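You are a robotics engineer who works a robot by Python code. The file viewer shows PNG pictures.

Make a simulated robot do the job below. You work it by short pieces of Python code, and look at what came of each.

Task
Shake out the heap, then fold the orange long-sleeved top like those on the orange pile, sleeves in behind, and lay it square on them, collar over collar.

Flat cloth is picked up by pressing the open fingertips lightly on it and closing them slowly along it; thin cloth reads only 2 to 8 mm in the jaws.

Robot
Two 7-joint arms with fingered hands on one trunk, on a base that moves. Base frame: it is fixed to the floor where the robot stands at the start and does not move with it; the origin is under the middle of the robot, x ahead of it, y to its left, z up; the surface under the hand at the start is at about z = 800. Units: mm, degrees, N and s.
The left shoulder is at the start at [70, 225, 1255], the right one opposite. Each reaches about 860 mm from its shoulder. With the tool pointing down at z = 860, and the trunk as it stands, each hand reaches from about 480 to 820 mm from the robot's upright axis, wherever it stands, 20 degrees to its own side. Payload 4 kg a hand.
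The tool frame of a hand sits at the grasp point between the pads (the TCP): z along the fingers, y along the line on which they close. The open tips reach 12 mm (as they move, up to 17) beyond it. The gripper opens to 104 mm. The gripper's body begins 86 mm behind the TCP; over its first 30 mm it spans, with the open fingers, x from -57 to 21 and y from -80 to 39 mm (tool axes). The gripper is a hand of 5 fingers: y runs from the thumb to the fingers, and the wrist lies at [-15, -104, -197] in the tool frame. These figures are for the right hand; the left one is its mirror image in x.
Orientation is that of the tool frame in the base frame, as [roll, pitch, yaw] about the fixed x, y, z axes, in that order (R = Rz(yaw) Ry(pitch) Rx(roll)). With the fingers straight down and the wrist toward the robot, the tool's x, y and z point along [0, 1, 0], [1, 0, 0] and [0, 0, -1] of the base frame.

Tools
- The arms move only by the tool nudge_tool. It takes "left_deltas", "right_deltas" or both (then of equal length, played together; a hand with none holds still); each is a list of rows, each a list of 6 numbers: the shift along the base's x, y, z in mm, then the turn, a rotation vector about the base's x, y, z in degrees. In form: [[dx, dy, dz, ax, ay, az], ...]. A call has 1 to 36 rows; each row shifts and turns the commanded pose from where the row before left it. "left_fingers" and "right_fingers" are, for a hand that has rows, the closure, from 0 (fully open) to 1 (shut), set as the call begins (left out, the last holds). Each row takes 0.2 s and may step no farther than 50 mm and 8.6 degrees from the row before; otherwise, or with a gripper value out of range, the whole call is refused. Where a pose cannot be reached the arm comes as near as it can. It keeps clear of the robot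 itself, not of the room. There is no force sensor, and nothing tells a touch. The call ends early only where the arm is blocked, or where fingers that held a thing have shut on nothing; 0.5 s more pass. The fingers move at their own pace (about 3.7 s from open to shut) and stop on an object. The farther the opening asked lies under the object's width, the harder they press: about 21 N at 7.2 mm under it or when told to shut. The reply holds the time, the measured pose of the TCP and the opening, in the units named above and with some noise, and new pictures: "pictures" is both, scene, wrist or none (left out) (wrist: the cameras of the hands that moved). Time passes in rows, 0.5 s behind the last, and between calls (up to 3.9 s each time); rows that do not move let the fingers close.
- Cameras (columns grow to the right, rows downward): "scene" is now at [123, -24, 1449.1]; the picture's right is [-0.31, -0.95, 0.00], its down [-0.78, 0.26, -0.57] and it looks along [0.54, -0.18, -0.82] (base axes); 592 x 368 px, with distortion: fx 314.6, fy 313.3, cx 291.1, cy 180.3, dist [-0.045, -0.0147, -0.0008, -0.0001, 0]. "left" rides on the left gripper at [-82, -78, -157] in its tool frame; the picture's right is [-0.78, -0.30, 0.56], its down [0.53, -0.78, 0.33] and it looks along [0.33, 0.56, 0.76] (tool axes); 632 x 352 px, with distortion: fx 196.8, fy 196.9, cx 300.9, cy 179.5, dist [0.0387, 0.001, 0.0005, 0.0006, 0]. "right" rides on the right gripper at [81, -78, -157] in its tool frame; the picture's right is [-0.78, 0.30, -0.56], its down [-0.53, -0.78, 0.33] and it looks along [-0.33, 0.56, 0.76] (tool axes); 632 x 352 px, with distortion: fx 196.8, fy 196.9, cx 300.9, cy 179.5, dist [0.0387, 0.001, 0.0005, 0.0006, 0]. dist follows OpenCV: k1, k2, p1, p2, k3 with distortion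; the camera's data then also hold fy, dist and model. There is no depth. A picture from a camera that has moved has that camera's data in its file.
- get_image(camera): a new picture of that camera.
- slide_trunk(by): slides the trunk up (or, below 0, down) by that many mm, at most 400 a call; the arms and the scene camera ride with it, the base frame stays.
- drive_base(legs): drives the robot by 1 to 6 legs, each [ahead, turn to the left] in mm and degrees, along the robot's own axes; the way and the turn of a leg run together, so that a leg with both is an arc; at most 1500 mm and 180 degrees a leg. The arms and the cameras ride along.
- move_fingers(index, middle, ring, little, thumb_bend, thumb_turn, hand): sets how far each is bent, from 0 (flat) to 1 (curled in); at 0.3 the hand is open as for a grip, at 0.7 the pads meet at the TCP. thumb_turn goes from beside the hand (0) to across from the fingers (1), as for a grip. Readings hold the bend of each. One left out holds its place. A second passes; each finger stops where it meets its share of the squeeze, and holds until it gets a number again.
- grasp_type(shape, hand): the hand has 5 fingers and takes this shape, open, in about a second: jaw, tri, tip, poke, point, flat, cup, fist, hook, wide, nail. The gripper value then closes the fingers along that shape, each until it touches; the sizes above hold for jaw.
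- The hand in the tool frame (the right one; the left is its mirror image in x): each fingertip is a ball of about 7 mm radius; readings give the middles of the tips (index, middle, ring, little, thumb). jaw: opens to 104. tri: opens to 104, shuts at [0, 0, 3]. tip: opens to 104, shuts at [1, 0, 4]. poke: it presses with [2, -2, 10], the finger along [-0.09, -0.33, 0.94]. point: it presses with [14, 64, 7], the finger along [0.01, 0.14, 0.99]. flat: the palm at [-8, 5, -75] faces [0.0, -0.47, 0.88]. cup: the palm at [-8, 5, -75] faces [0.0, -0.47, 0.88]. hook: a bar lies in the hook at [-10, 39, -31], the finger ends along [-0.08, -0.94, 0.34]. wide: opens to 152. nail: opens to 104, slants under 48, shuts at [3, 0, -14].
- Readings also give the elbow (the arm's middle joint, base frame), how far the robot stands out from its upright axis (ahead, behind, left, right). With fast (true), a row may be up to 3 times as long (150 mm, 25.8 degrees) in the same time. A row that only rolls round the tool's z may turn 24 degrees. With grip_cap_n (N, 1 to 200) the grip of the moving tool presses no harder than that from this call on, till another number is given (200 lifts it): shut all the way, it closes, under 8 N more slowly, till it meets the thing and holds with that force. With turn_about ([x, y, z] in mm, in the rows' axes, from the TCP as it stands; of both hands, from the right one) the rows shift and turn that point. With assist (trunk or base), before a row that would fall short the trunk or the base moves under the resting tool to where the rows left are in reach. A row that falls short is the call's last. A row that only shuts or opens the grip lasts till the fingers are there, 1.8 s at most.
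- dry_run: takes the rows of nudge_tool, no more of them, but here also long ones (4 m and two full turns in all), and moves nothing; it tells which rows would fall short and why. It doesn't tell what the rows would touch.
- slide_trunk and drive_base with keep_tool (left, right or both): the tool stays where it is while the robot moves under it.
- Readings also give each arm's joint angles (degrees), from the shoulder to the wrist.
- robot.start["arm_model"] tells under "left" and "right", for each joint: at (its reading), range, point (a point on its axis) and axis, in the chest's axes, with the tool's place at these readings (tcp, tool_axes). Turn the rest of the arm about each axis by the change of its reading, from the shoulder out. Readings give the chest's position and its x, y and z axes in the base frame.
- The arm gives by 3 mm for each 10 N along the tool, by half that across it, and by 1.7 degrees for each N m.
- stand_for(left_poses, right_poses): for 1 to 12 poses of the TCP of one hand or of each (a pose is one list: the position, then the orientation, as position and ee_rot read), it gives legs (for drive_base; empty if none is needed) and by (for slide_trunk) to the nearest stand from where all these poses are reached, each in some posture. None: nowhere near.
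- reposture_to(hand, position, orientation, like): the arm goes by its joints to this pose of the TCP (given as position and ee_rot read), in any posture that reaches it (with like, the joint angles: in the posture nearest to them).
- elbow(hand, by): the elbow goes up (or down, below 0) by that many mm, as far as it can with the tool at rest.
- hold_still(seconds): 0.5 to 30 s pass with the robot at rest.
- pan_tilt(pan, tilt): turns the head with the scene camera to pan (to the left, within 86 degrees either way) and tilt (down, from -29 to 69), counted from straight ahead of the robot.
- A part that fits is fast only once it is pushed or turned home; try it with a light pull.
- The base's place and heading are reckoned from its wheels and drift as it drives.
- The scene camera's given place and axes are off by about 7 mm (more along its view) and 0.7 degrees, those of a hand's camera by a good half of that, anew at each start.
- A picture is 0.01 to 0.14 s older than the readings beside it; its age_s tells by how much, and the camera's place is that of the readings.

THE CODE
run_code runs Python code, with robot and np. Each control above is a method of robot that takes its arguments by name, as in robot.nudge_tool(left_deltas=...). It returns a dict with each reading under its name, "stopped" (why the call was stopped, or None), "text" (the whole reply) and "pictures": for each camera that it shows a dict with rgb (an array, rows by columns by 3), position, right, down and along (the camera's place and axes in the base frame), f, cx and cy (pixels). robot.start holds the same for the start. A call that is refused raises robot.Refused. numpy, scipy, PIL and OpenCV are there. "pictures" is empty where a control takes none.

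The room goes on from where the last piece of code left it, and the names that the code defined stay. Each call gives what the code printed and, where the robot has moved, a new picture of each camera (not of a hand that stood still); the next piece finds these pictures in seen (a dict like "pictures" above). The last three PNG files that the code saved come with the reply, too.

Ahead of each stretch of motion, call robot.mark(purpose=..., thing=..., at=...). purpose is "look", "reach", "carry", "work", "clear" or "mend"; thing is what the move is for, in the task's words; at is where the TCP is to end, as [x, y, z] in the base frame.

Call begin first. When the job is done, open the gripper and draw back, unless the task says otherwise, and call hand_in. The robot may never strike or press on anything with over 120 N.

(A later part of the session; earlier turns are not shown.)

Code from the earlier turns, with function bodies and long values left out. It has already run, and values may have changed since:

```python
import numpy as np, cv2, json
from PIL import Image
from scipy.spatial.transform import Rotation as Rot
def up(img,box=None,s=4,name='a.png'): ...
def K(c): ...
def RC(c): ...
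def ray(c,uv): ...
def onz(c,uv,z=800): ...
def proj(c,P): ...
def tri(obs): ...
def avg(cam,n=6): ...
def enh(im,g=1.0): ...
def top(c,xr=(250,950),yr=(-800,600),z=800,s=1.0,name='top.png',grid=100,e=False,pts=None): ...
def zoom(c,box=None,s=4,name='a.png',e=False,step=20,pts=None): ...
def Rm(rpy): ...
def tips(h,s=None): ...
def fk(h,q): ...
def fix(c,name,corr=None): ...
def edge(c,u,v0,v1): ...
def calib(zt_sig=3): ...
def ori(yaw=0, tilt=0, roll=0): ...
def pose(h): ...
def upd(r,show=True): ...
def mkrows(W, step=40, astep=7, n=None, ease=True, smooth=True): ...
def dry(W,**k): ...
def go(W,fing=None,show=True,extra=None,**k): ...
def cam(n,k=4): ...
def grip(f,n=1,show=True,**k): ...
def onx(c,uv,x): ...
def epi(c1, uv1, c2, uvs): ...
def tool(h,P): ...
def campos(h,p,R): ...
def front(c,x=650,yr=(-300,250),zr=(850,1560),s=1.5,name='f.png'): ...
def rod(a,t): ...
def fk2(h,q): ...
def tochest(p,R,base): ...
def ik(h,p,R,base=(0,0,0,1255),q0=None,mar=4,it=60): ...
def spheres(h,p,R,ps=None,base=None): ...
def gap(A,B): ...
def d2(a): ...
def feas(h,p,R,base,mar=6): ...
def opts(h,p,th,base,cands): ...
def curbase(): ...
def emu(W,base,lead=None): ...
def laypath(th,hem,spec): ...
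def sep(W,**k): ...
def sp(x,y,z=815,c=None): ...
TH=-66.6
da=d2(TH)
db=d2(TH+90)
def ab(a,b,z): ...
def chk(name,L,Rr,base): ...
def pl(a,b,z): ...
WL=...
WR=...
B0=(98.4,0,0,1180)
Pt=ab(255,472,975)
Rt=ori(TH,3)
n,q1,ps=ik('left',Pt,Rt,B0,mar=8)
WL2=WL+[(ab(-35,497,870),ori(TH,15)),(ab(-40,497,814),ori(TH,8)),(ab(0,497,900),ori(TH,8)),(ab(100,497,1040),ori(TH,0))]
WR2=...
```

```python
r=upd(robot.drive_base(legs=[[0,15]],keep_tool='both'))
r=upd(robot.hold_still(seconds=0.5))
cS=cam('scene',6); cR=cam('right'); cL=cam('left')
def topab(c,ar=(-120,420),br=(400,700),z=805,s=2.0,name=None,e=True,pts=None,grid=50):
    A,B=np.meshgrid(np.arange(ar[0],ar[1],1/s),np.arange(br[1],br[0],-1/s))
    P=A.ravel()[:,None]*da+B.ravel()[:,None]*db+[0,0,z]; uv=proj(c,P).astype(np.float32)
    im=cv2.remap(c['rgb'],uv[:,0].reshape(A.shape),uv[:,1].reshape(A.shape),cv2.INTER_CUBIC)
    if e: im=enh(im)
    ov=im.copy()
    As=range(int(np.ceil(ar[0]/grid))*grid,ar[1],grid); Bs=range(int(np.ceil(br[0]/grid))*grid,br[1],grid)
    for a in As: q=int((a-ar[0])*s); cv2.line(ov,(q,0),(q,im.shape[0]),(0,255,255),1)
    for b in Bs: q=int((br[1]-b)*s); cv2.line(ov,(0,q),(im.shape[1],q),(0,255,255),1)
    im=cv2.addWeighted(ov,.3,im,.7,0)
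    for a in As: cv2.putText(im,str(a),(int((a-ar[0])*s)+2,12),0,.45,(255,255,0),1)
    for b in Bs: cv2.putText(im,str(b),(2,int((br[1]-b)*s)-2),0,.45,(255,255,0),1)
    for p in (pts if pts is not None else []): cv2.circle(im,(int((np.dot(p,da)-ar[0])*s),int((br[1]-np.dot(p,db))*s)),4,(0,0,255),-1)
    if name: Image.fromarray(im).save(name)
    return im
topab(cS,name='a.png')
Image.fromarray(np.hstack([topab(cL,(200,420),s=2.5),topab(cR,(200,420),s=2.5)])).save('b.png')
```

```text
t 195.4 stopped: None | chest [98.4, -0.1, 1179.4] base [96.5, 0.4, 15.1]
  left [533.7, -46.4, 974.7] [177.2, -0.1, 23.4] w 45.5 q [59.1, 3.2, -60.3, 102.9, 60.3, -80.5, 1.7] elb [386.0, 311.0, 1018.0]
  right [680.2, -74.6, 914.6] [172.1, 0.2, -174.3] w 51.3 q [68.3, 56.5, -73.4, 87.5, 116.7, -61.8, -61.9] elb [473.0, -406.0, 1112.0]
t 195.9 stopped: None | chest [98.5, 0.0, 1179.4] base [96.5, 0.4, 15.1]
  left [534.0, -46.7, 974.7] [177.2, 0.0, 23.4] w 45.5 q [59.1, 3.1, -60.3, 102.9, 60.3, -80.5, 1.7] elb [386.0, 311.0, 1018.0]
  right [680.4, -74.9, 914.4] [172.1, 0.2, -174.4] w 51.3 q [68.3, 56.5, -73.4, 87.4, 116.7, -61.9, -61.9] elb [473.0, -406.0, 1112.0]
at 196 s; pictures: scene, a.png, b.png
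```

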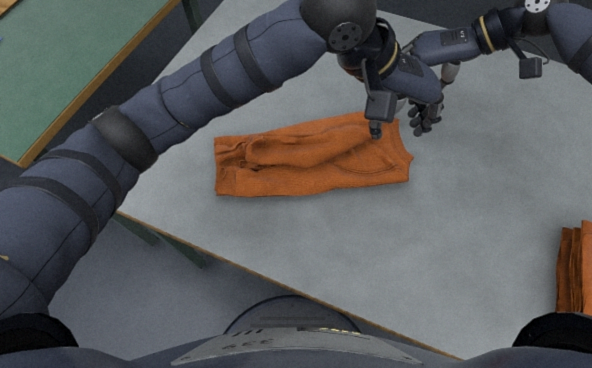

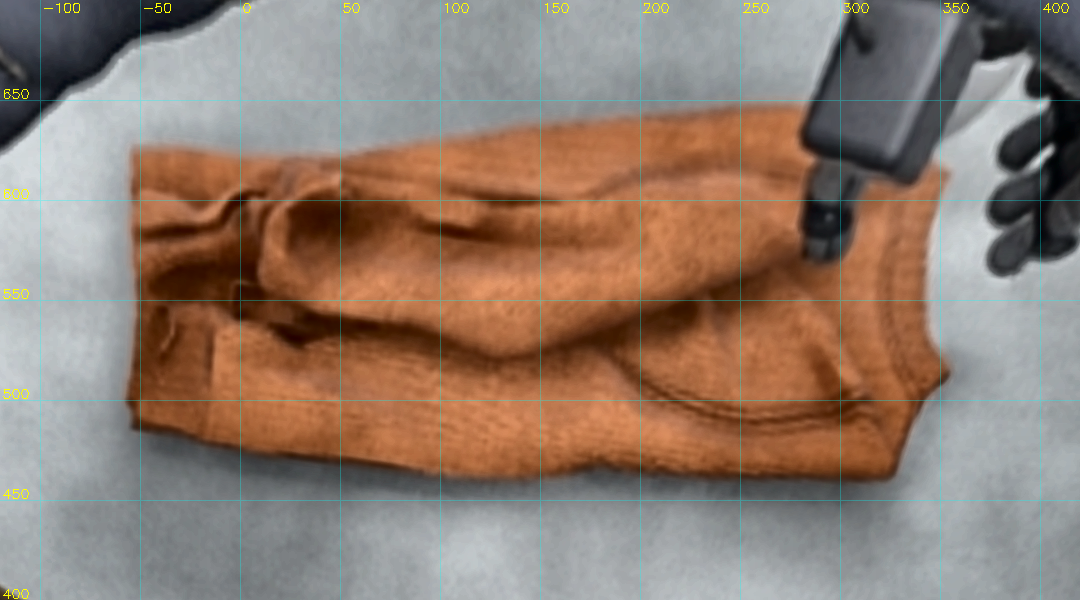

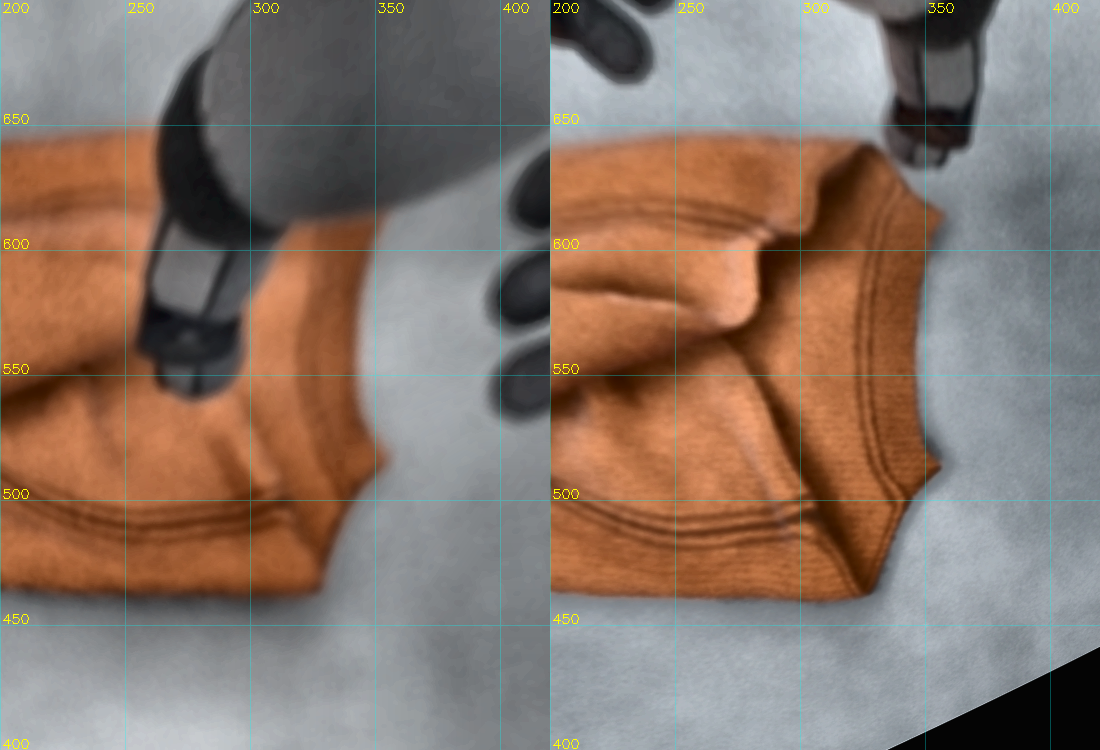

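```python
W={'left':[(ab(308,479,870),ori(TH,0)),(ab(313,479,812),ori(TH,0))],
   'right':[(ab(314,624,868),ori(TH+180,0)),(ab(314,624,812),ori(TH+180,0))]}
r=dry(W,step=30)
if 'every row' in r['text']:
    robot.mark(purpose='reach',thing='orange long-sleeved top',at=ab(313,479,812).round(0).tolist())
    go(W,{'left':0.5,'right':0.5},step=30)
    for h in ('left','right'):
        T=tips(h); print(h,np.c_[T@da,T@db,T[:,2]].round(0).tolist())
```

```text
8 rows: every row is in reach
left fingertips at the last pose, as now bent (base frame): [[570.0, -127.0, 808.0], [586.0, -120.0, 808.0], [601.0, -114.0, 812.0], [615.0, -110.0, 824.0], [551.0, -68.0, 809.0]]
right fingertips at the last pose, as now bent (base frame): [[678.0, -12.0, 808.0], [693.0, -5.0, 808.0], [708.0, 2.0, 811.0], [722.0, 9.0, 824.0], [710.0, -71.0, 809.0]]
t 197.9 stopped: None | chest [97.0, 0.2, 1179.1] base [96.5, 0.4, 15.1]
  left [563.2, -97.2, 814.4] [179.9, -0.1, 23.2] w 51.1 q [61.2, -1.8, -85.9, 80.3, 61.2, -52.7, -0.8] elb [395.0, 281.0, 1022.0]
  right [696.3, -39.3, 814.7] [179.9, 0.2, -156.8] w 51.1 q [65.9, 38.6, -78.0, 66.1, 111.6, -70.2, -81.4] elb [513.0, -319.0, 1073.0]
left [[345.0, 472.0, 810.0], [346.0, 489.0, 811.0], [346.0, 506.0, 815.0], [348.0, 521.0, 827.0], [279.0, 479.0, 811.0]]
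right [[279.0, 618.0, 811.0], [281.0, 635.0, 811.0], [279.0, 652.0, 813.0], [278.0, 666.0, 827.0], [346.0, 623.0, 812.0]]
at 198 s; pictures: scene, right, left
```

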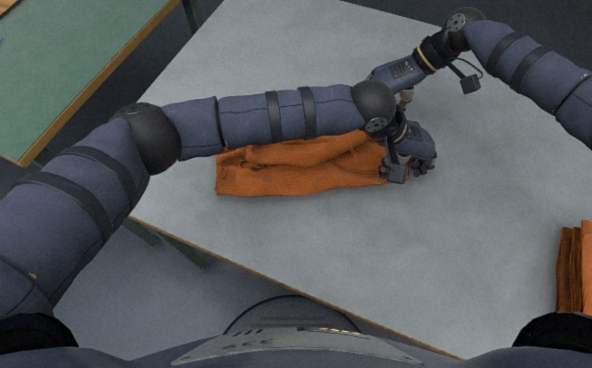

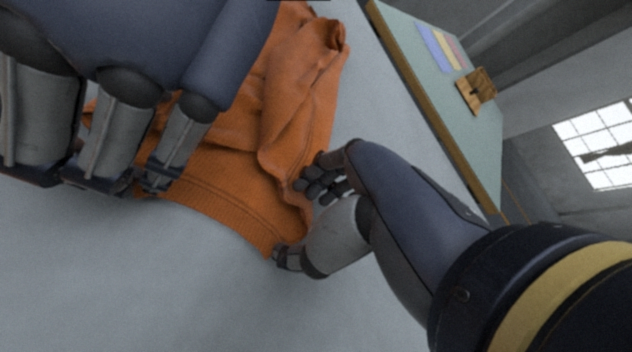

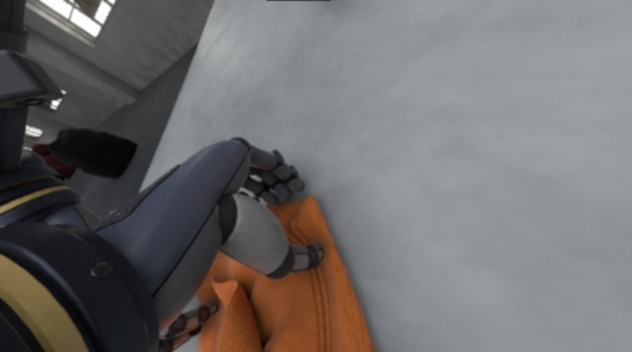

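```python
robot.mark(purpose='work',thing='orange long-sleeved top',at=ab(-22,479,840).round(0).tolist())
grip({'left':1.0,'right':1.0},n=2)
W={'left':[(ab(298,479,865),ori(TH,2))],'right':[(ab(298,624,865),ori(TH+180,-2))]}
go(W,step=22)
```

```text
t 201.3 stopped: None | chest [96.9, 0.1, 1179.0] base [96.5, 0.4, 15.1]
  left [563.4, -97.2, 815.0] [179.8, -0.2, 23.2] w 0.0 q [61.2, -1.7, -85.8, 80.5, 61.2, -52.6, -0.8] elb [395.0, 282.0, 1022.0]
  right [695.9, -39.8, 815.4] [179.9, 0.1, -156.8] w 0.0 q [66.0, 38.7, -78.0, 66.3, 111.5, -70.4, -81.2] elb [513.0, -319.0, 1073.0]
t 203.2 stopped: None | chest [98.5, 0.1, 1178.9] base [96.5, 0.4, 15.1]
  left [558.9, -83.2, 862.0] [178.0, 0.1, 23.5] w 0.0 q [63.9, 2.2, -82.4, 88.5, 62.4, -56.3, 2.2] elb [397.0, 306.0, 1036.0]
  right [691.8, -25.6, 861.9] [-178.1, -0.3, -156.5] w 0.0 q [70.4, 39.2, -77.5, 71.9, 109.4, -73.2, -73.2] elb [520.0, -320.0, 1093.0]
at 203 s; pictures: scene, right, left
```

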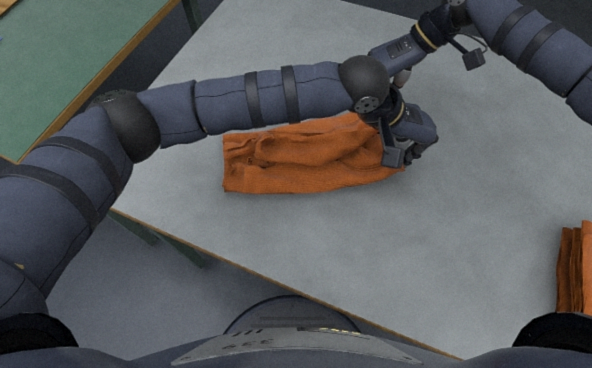

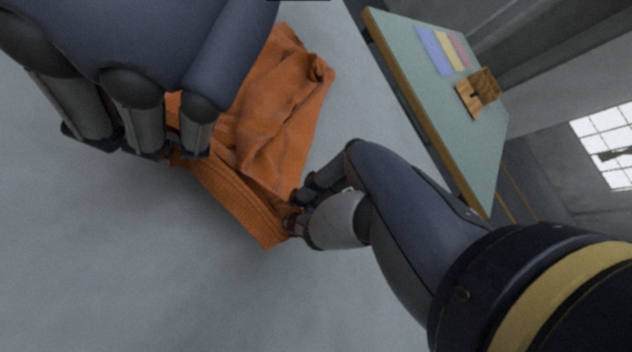

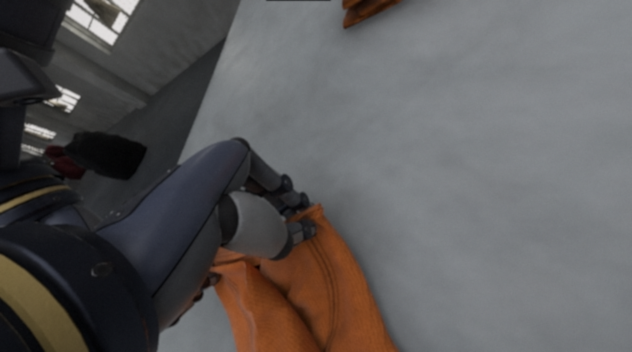

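```python
cS=cam('scene',6); cR=cam('right'); cL=cam('left')
topab(cS,name='a.png')
zoom(cR,(130,10,400,270),4,'b.png',e=True); zoom(cL,(180,150,420,352),4,'c.png',e=True)
```

```text
at 203 s; pictures: a.png, b.png, c.png
```

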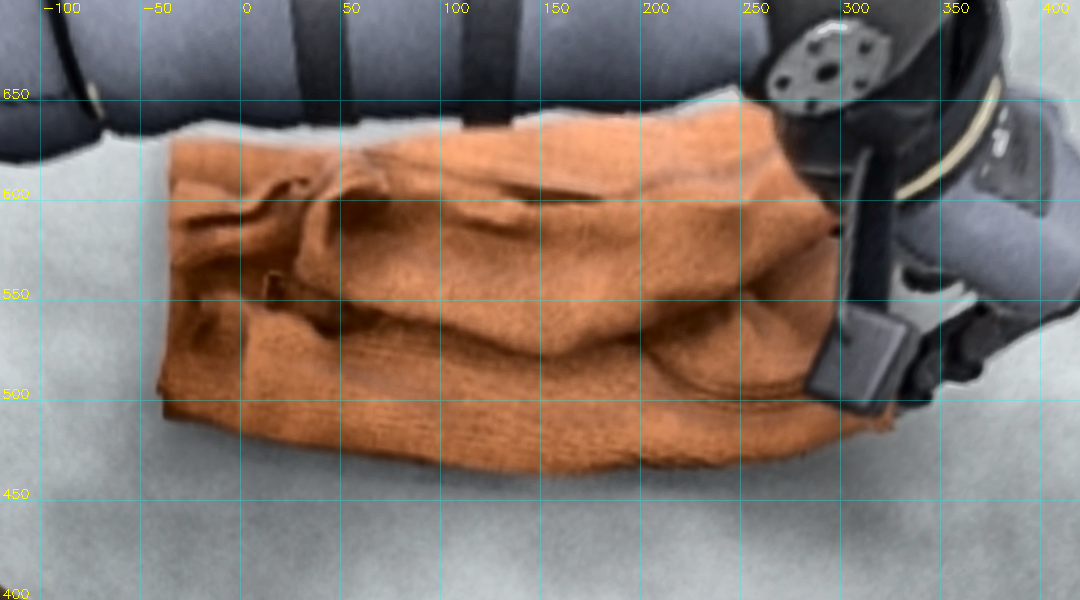

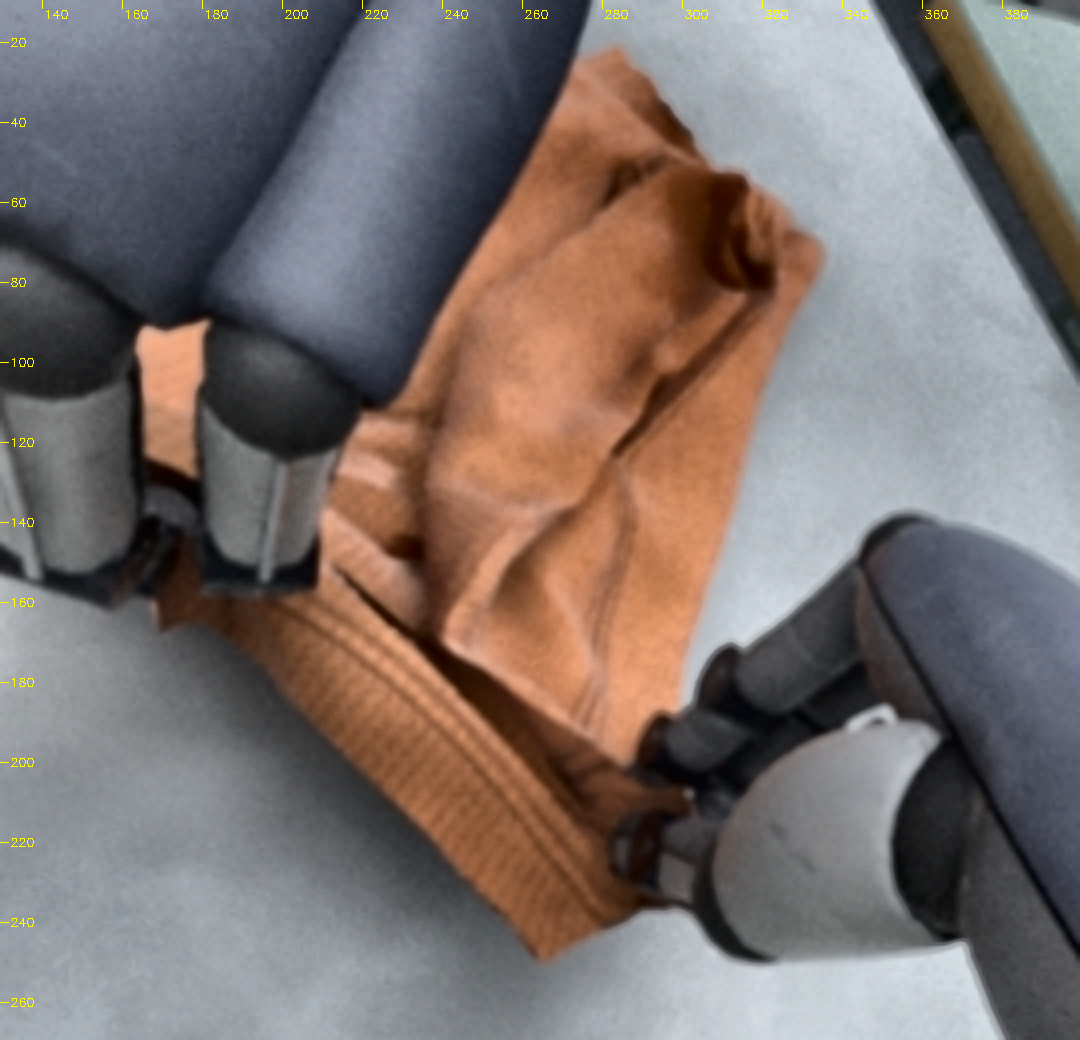

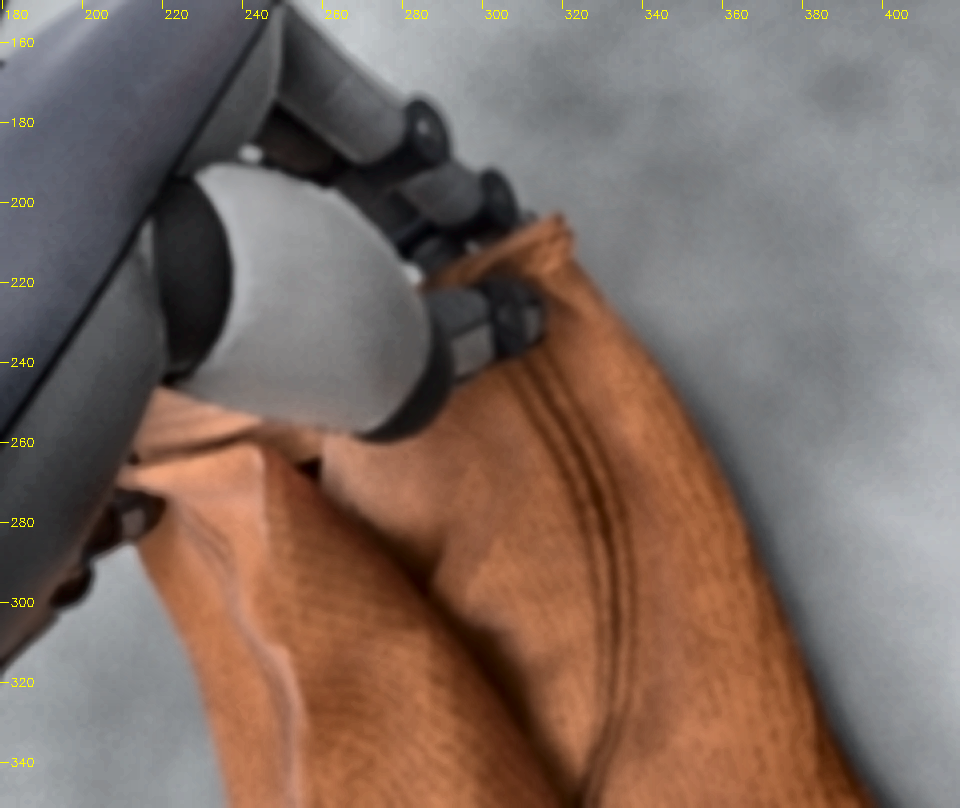

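```python
def foldW(tl,tr,bl=479,br=624,rr=0):
    pts=[(245,918,.1),(150,952,.4),(65,925,.75),(20,872,.95),(10,848,1)]
    return {'left':[(ab(a,bl,z),ori(TH,tl*f)) for a,z,f in pts],'right':[(ab(a,br,z),ori(TH+180,tr*f,rr*f)) for a,z,f in pts]}
for tl,tr,rr in ((45,-40,0),(45,-40,10),(40,-30,0),(35,-25,0)):
    W=foldW(tl,tr,rr=rr); rows=mkrows(W,step=28); r=robot.dry_run(**{h+'_deltas':v.tolist() for h,v in rows.items()}); print(tl,tr,rr,len(rows['left']),[l for l in r['text'].split('\n') if 'fingertips' not in l])
    chk('end',W['left'][-1],W['right'][-1],curbase())
```

```text
45 -40 0 15 ['every row is in reach']
   end True True gap 49 [  0.  42. -23. 109. 118. -52. -84.] [ 67. -19. -69.  44.  52. -95. -40.]
45 -40 10 15 ["right hand would fall short: row 14, 15 (row 14: the arm would meet the robot's body; short by 7.0 mm and 1.0 degrees; no clear posture reaches the last pose from here; it does with the base 100.0 mm ahead and 0.0 to the left and the trunk moved by -300.0; it does with the tool turned by [13.0, -4.0, 5.0] degrees about the base axes; with assist the robot looks for a place from which the rows are in reach)"]
   end True False gap 70 [  0.  42. -23. 109. 118. -52. -84.] [ 77. -19. -90.  36.  83. -88. -37.]
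40 -30 0 15 ['every row is in reach']
   end True True gap 54 [  8.  51. -35. 112. 121. -43. -82.] [ 64. -12. -65.  54.  56. -92. -40.]
35 -25 0 15 ['every row is in reach']
   end True True gap 54 [ 10.  52. -36. 115. 112. -43. -72.] [ 62.  -9. -63.  58.  58. -90. -41.]
at 203 s; pictures: scene
```

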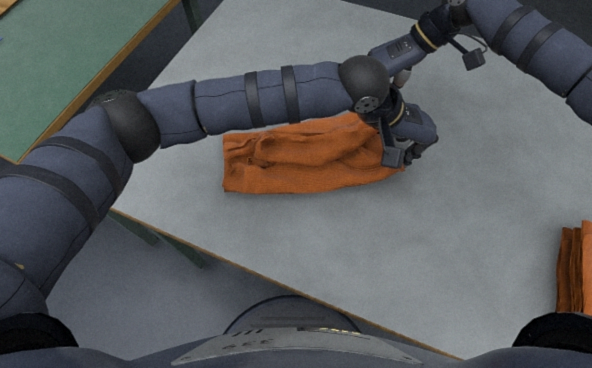

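```python
W=foldW(42,-36)
robot.mark(purpose='work',thing='orange long-sleeved top',at=ab(10,479,848).round(0).tolist())
go(W,step=26)
cS=cam('scene',6); cR=cam('right'); cL=cam('left')
topab(cS,(-120,300),z=825,name='a.png',s=2.5)
zoom(cR,(130,10,460,352),3,'b.png',e=True); zoom(cL,(180,10,520,352),3,'c.png',e=True)
```

```text
t 207.0 stopped: None | chest [98.2, 0.5, 1179.1] base [96.5, 0.4, 15.1]
  left [442.6, 181.6, 848.1] [138.2, 0.1, 23.4] w 0.0 q [14.6, 56.2, -45.8, 111.3, 133.8, -37.7, -92.2] elb [99.0, 509.0, 994.0]
  right [575.9, 238.5, 848.4] [-143.6, 0.3, -156.5] w 0.0 q [78.1, -14.0, -93.0, 48.9, 81.4, -81.7, -34.7] elb [496.0, -23.0, 1113.0]
at 207 s; pictures: scene, right, left, a.png, b.png, c.png
```

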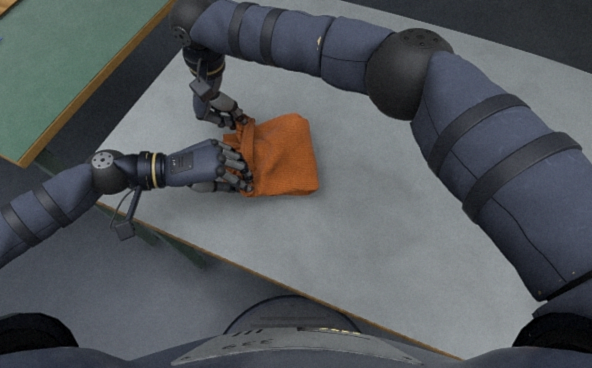

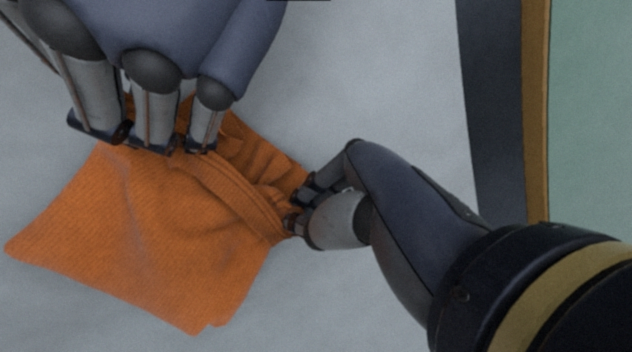

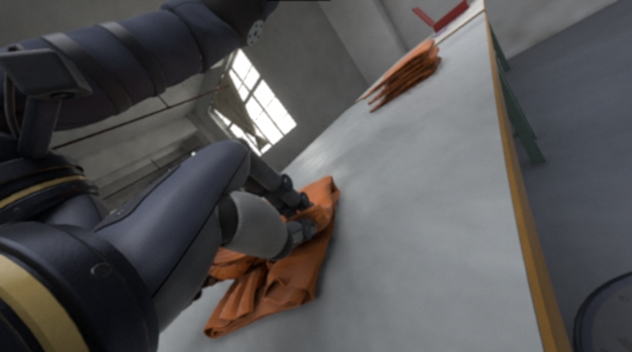

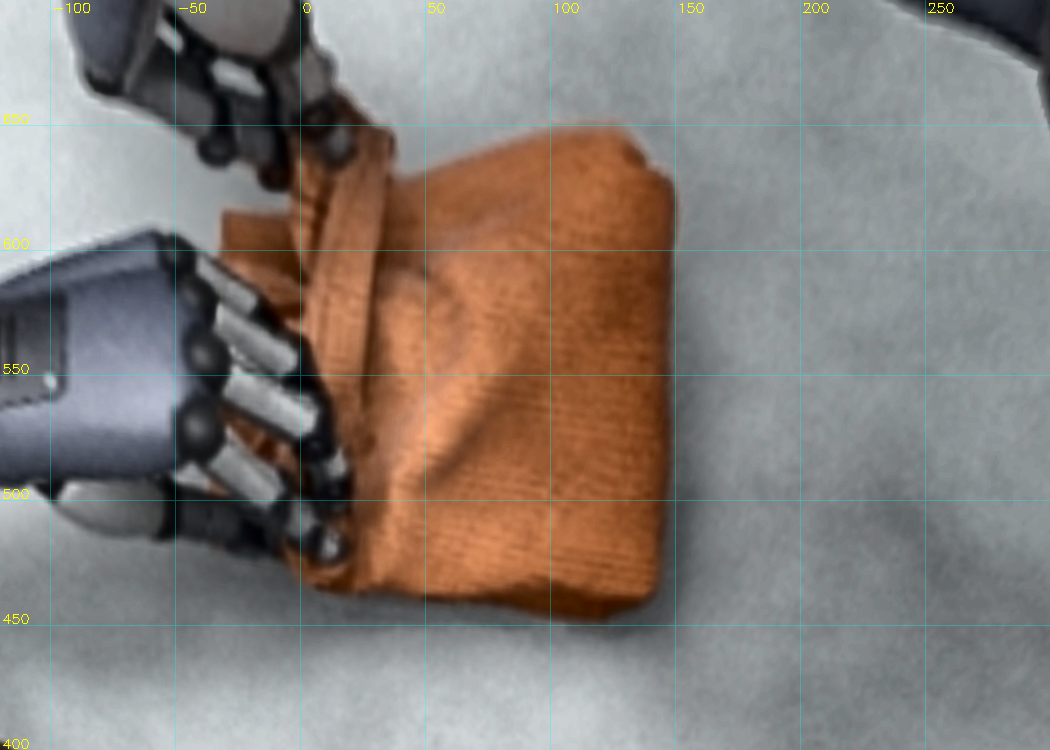

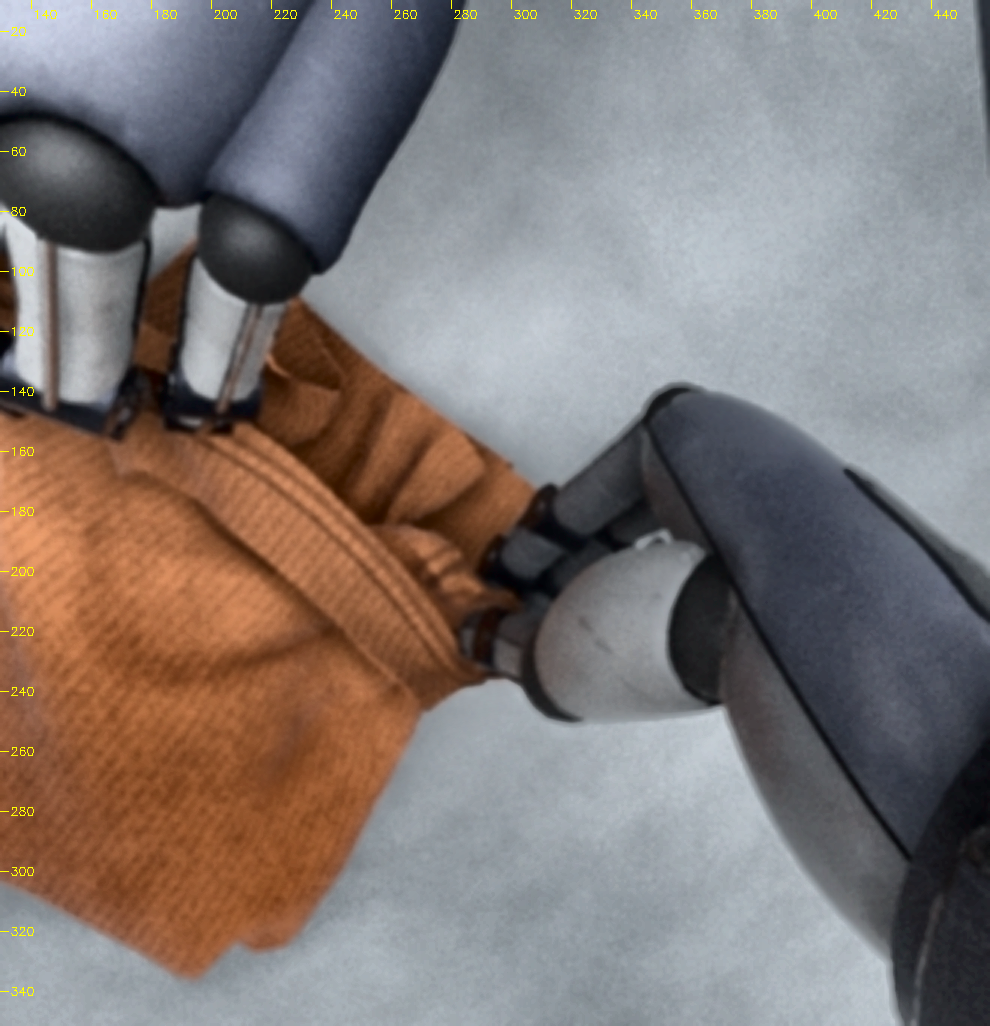

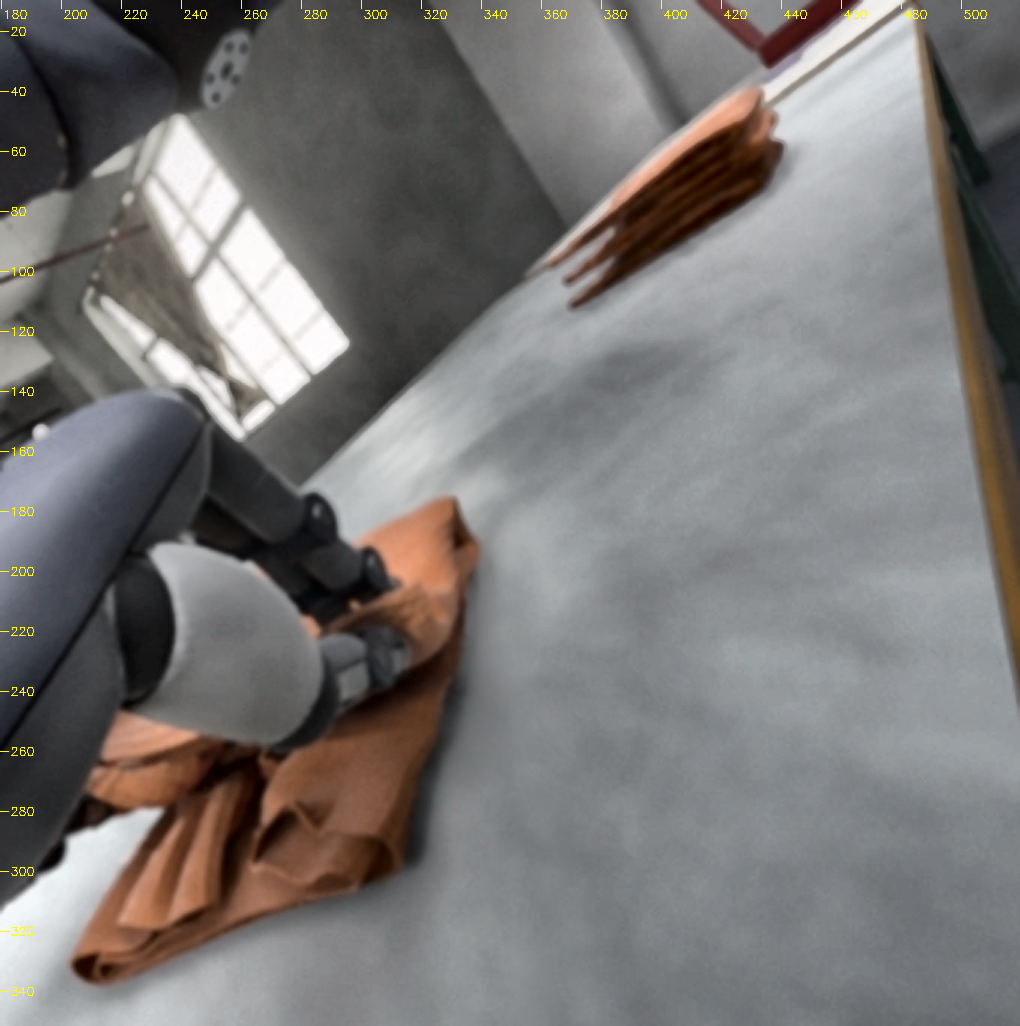

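```python
robot.mark(purpose='clear',thing='orange long-sleeved top',at=ab(-30,479,880).round(0).tolist())
grip({'left':0.55,'right':0.55},n=1)
cS=cam('scene',6); cR=cam('right'); cL=cam('left')
topab(cS,(-120,300),z=825,name='a.png',s=2.5)
zoom(cR,(100,60,400,352),3.5,'b.png',e=True); zoom(cL,(180,140,400,352),4,'c.png',e=True)
for h in ('left','right'):
    T=tips(h); print(h,np.c_[T@da,T@db,T[:,2]].round(0).tolist())
```

```text
t 208.2 stopped: None | chest [98.5, 0.5, 1179.0] base [96.5, 0.4, 15.1]
  left [442.7, 181.6, 848.2] [138.3, 0.1, 23.5] w 46.3 q [14.7, 56.3, -45.9, 111.4, 133.7, -37.6, -92.0] elb [99.0, 510.0, 994.0]
  right [576.3, 238.3, 847.8] [-143.7, -0.1, -156.5] w 45.7 q [78.0, -14.2, -92.8, 48.3, 81.6, -81.9, -35.3] elb [496.0, -23.0, 1113.0]
left [[34.0, 472.0, 865.0], [35.0, 489.0, 866.0], [33.0, 506.0, 869.0], [26.0, 521.0, 879.0], [-14.0, 478.0, 825.0]]
right [[-13.0, 617.0, 827.0], [-11.0, 635.0, 826.0], [-15.0, 651.0, 829.0], [-24.0, 666.0, 838.0], [37.0, 623.0, 864.0]]
at 208 s; pictures: scene, right, left, a.png, b.png, c.png
```

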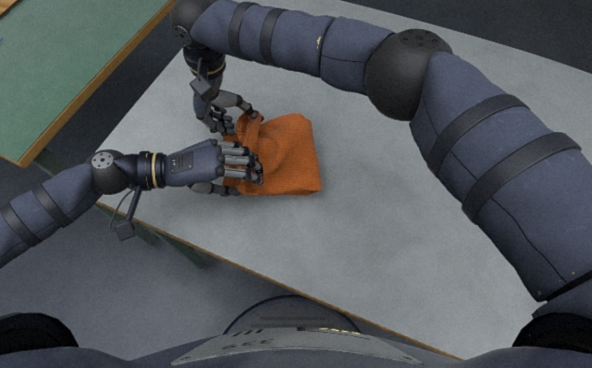

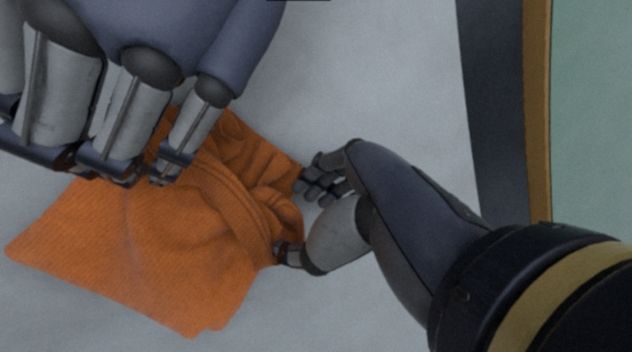

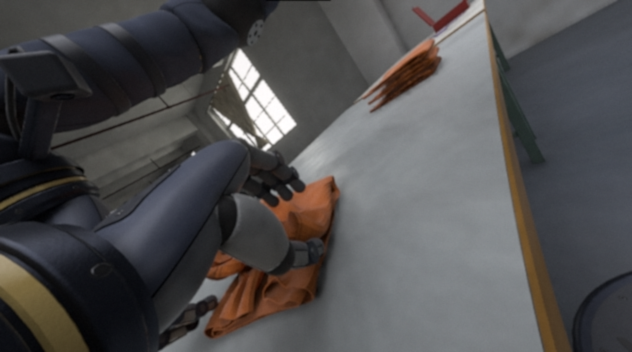

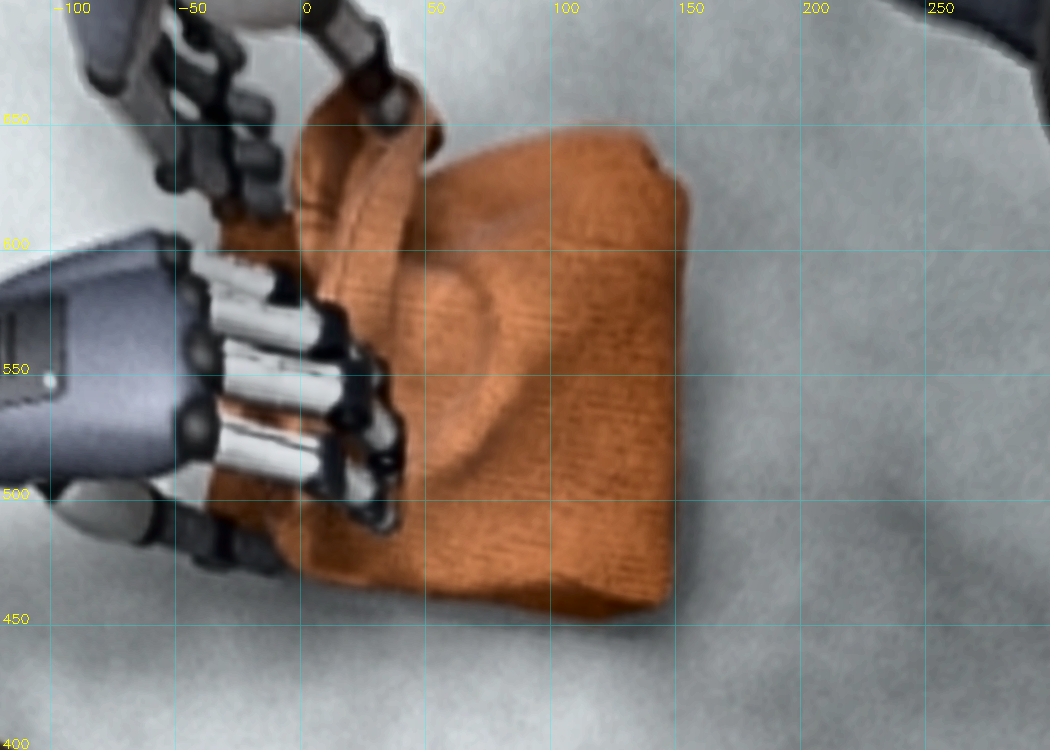

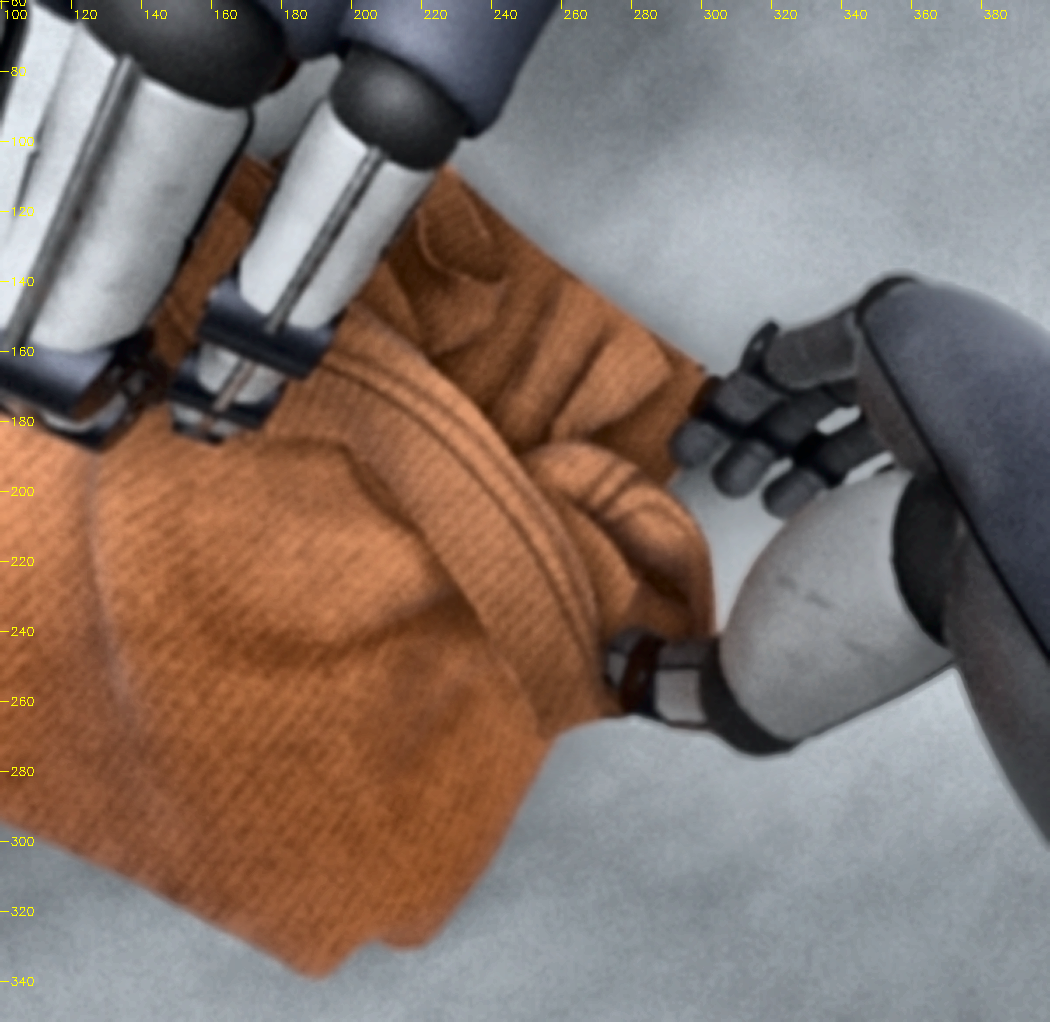

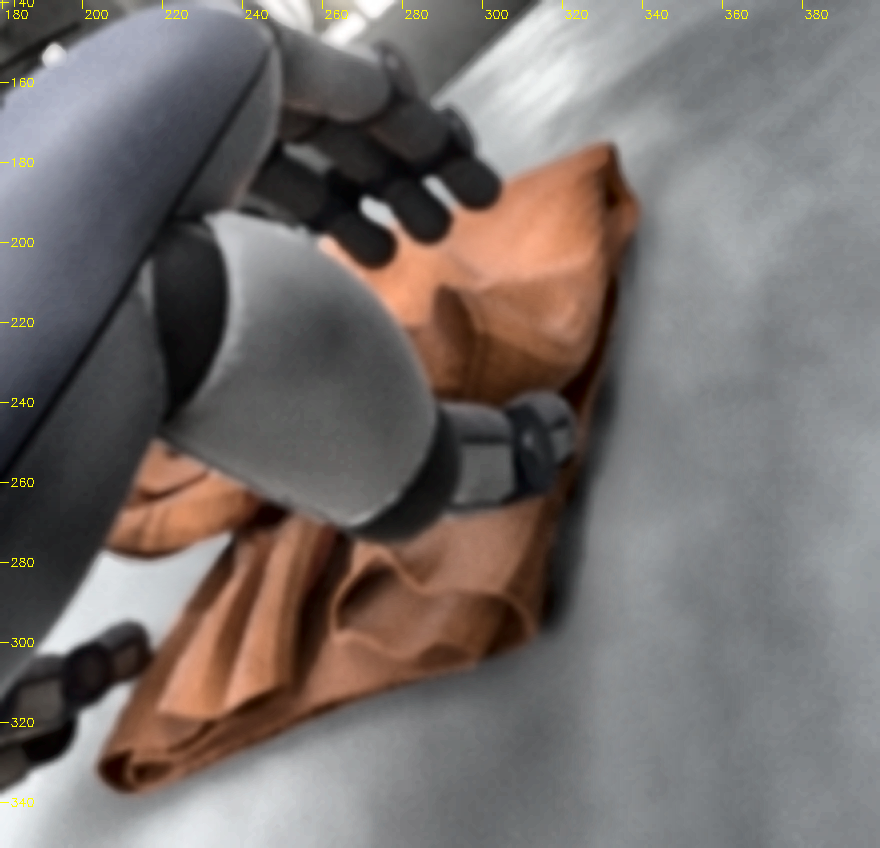

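```python
zoom(cS,(200,95,330,205),9,'a.png',e=True,step=10)
def abz(p): return np.array([np.dot(p,da),np.dot(p,db),p[2]]).round(0)
for nm,uvR in (('neckfar',(253,270)),('edge mid',(222,215)),('edge near',(198,188)),('shoulder far',(290,264)),('flap loop',(265,186))):
    print(nm,[abz(onz(cR,uvR,z)[0] if np.ndim(onz(cR,uvR,z))>1 else onz(cR,uvR,z)).tolist() for z in (830,845,860)])
pts=[np.ravel(onz(cR,(253,270),z)) for z in (830,845,860)]+[np.ravel(onz(cR,(222,215),z)) for z in (830,845,860)]
zoom(cS,(200,95,330,205),9,'b.png',e=True,step=10,pts=np.array(pts))
```

```text
neckfar [[84.0, 628.0, 830.0], [75.0, 622.0, 845.0], [67.0, 615.0, 860.0]]
edge mid [[48.0, 571.0, 830.0], [43.0, 569.0, 845.0], [37.0, 567.0, 860.0]]
edge near [[37.0, 540.0, 830.0], [32.0, 541.0, 845.0], [28.0, 542.0, 860.0]]
shoulder far [[61.0, 660.0, 830.0], [55.0, 651.0, 845.0], [48.0, 642.0, 860.0]]
flap loop [[4.0, 588.0, 830.0], [2.0, 585.0, 845.0], [0.0, 582.0, 860.0]]
at 208 s; pictures: a.png, b.png
```

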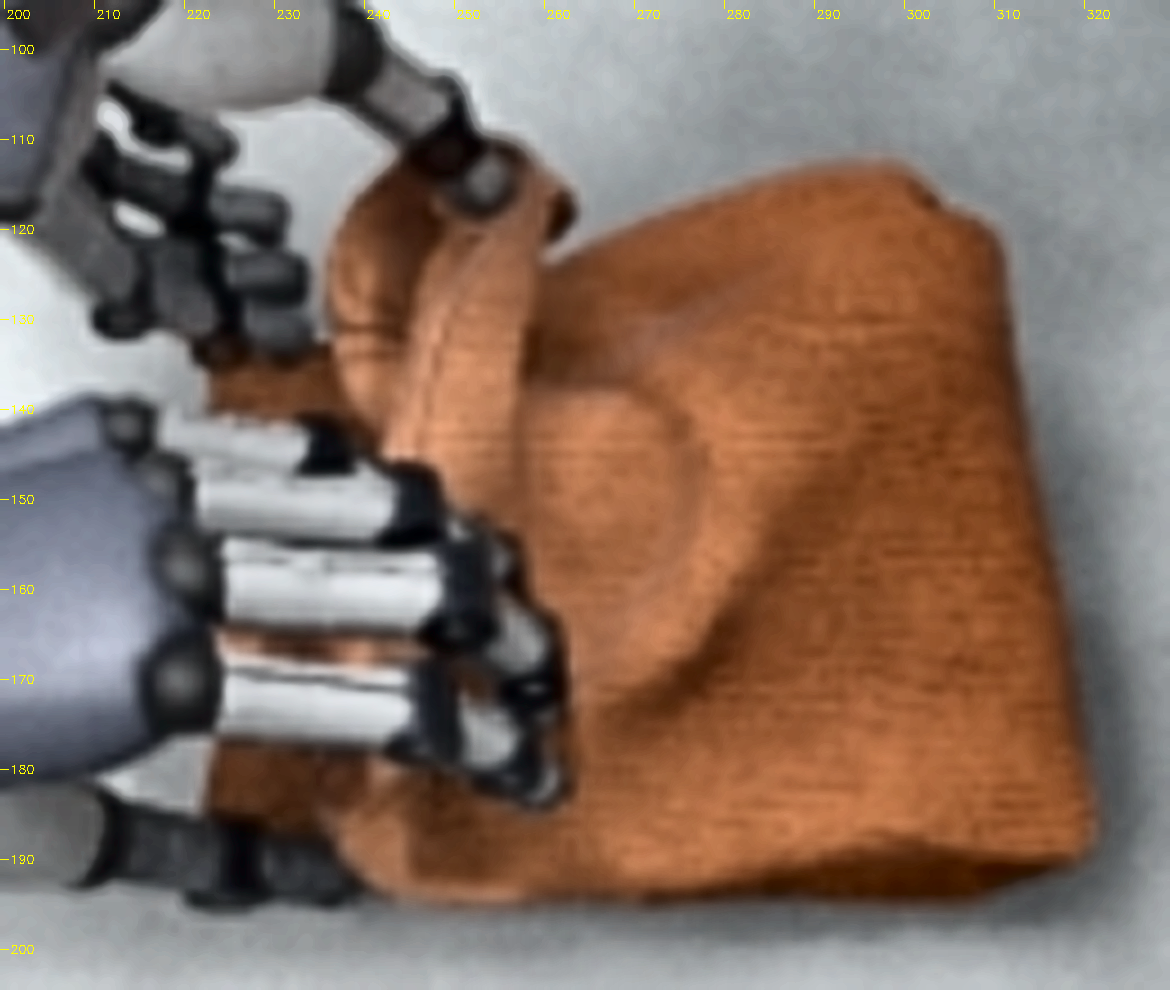

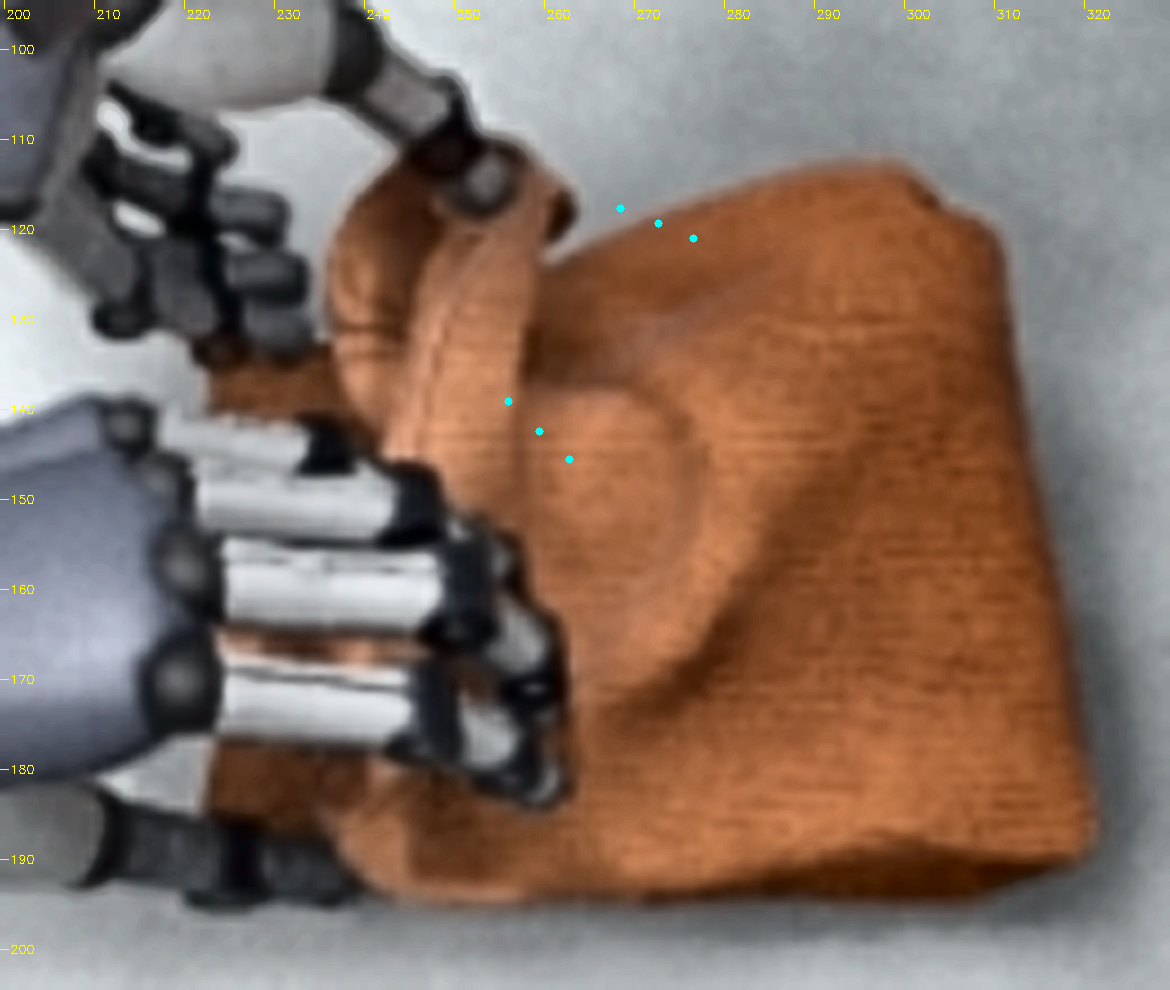

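```python
W={'left':[(ab(-12,479,868),ori(TH,38)),(ab(-40,488,905),ori(TH,22))],
   'right':[(ab(-12,626,872),ori(TH+180,-32)),(ab(-40,620,910),ori(TH+180,-18))]}
r=dry(W,step=25)
if 'every row' in r['text']:
    go(W,{'left':0.48,'right':0.48},step=25)
    cS=cam('scene',6); cR=cam('right'); cL=cam('left')
    zoom(cS,(190,90,330,205),8,'a.png',e=True,step=10)
    zoom(cR,(100,60,400,352),3.5,'b.png',e=True); zoom(cL,(180,140,440,352),4,'c.png',e=True)
```

```text
6 rows: every row is in reach
left fingertips at the last pose, as now bent (base frame): [[439.0, 200.0, 913.0], [454.0, 207.0, 913.0], [468.0, 215.0, 917.0], [481.0, 223.0, 928.0], [421.0, 256.0, 890.0]]
right fingertips at the last pose, as now bent (base frame): [[537.0, 306.0, 897.0], [552.0, 312.0, 897.0], [566.0, 321.0, 901.0], [578.0, 332.0, 912.0], [565.0, 255.0, 917.0]]
t 209.9 stopped: None | chest [98.5, 0.1, 1179.2] base [96.5, 0.4, 15.1]
  left [432.3, 230.1, 904.9] [157.9, 0.2, 23.3] w 52.9 q [36.4, 69.5, -55.1, 123.3, 112.5, -40.4, -55.7] elb [113.0, 551.0, 1080.9]
  right [553.0, 282.7, 909.8] [-162.1, 0.3, -156.4] w 52.7 q [80.6, -8.4, -84.4, 58.5, 88.6, -74.8, -33.5] elb [515.0, -51.0, 1128.0]
at 210 s; pictures: scene, right, left, a.png, b.png, c.png
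```

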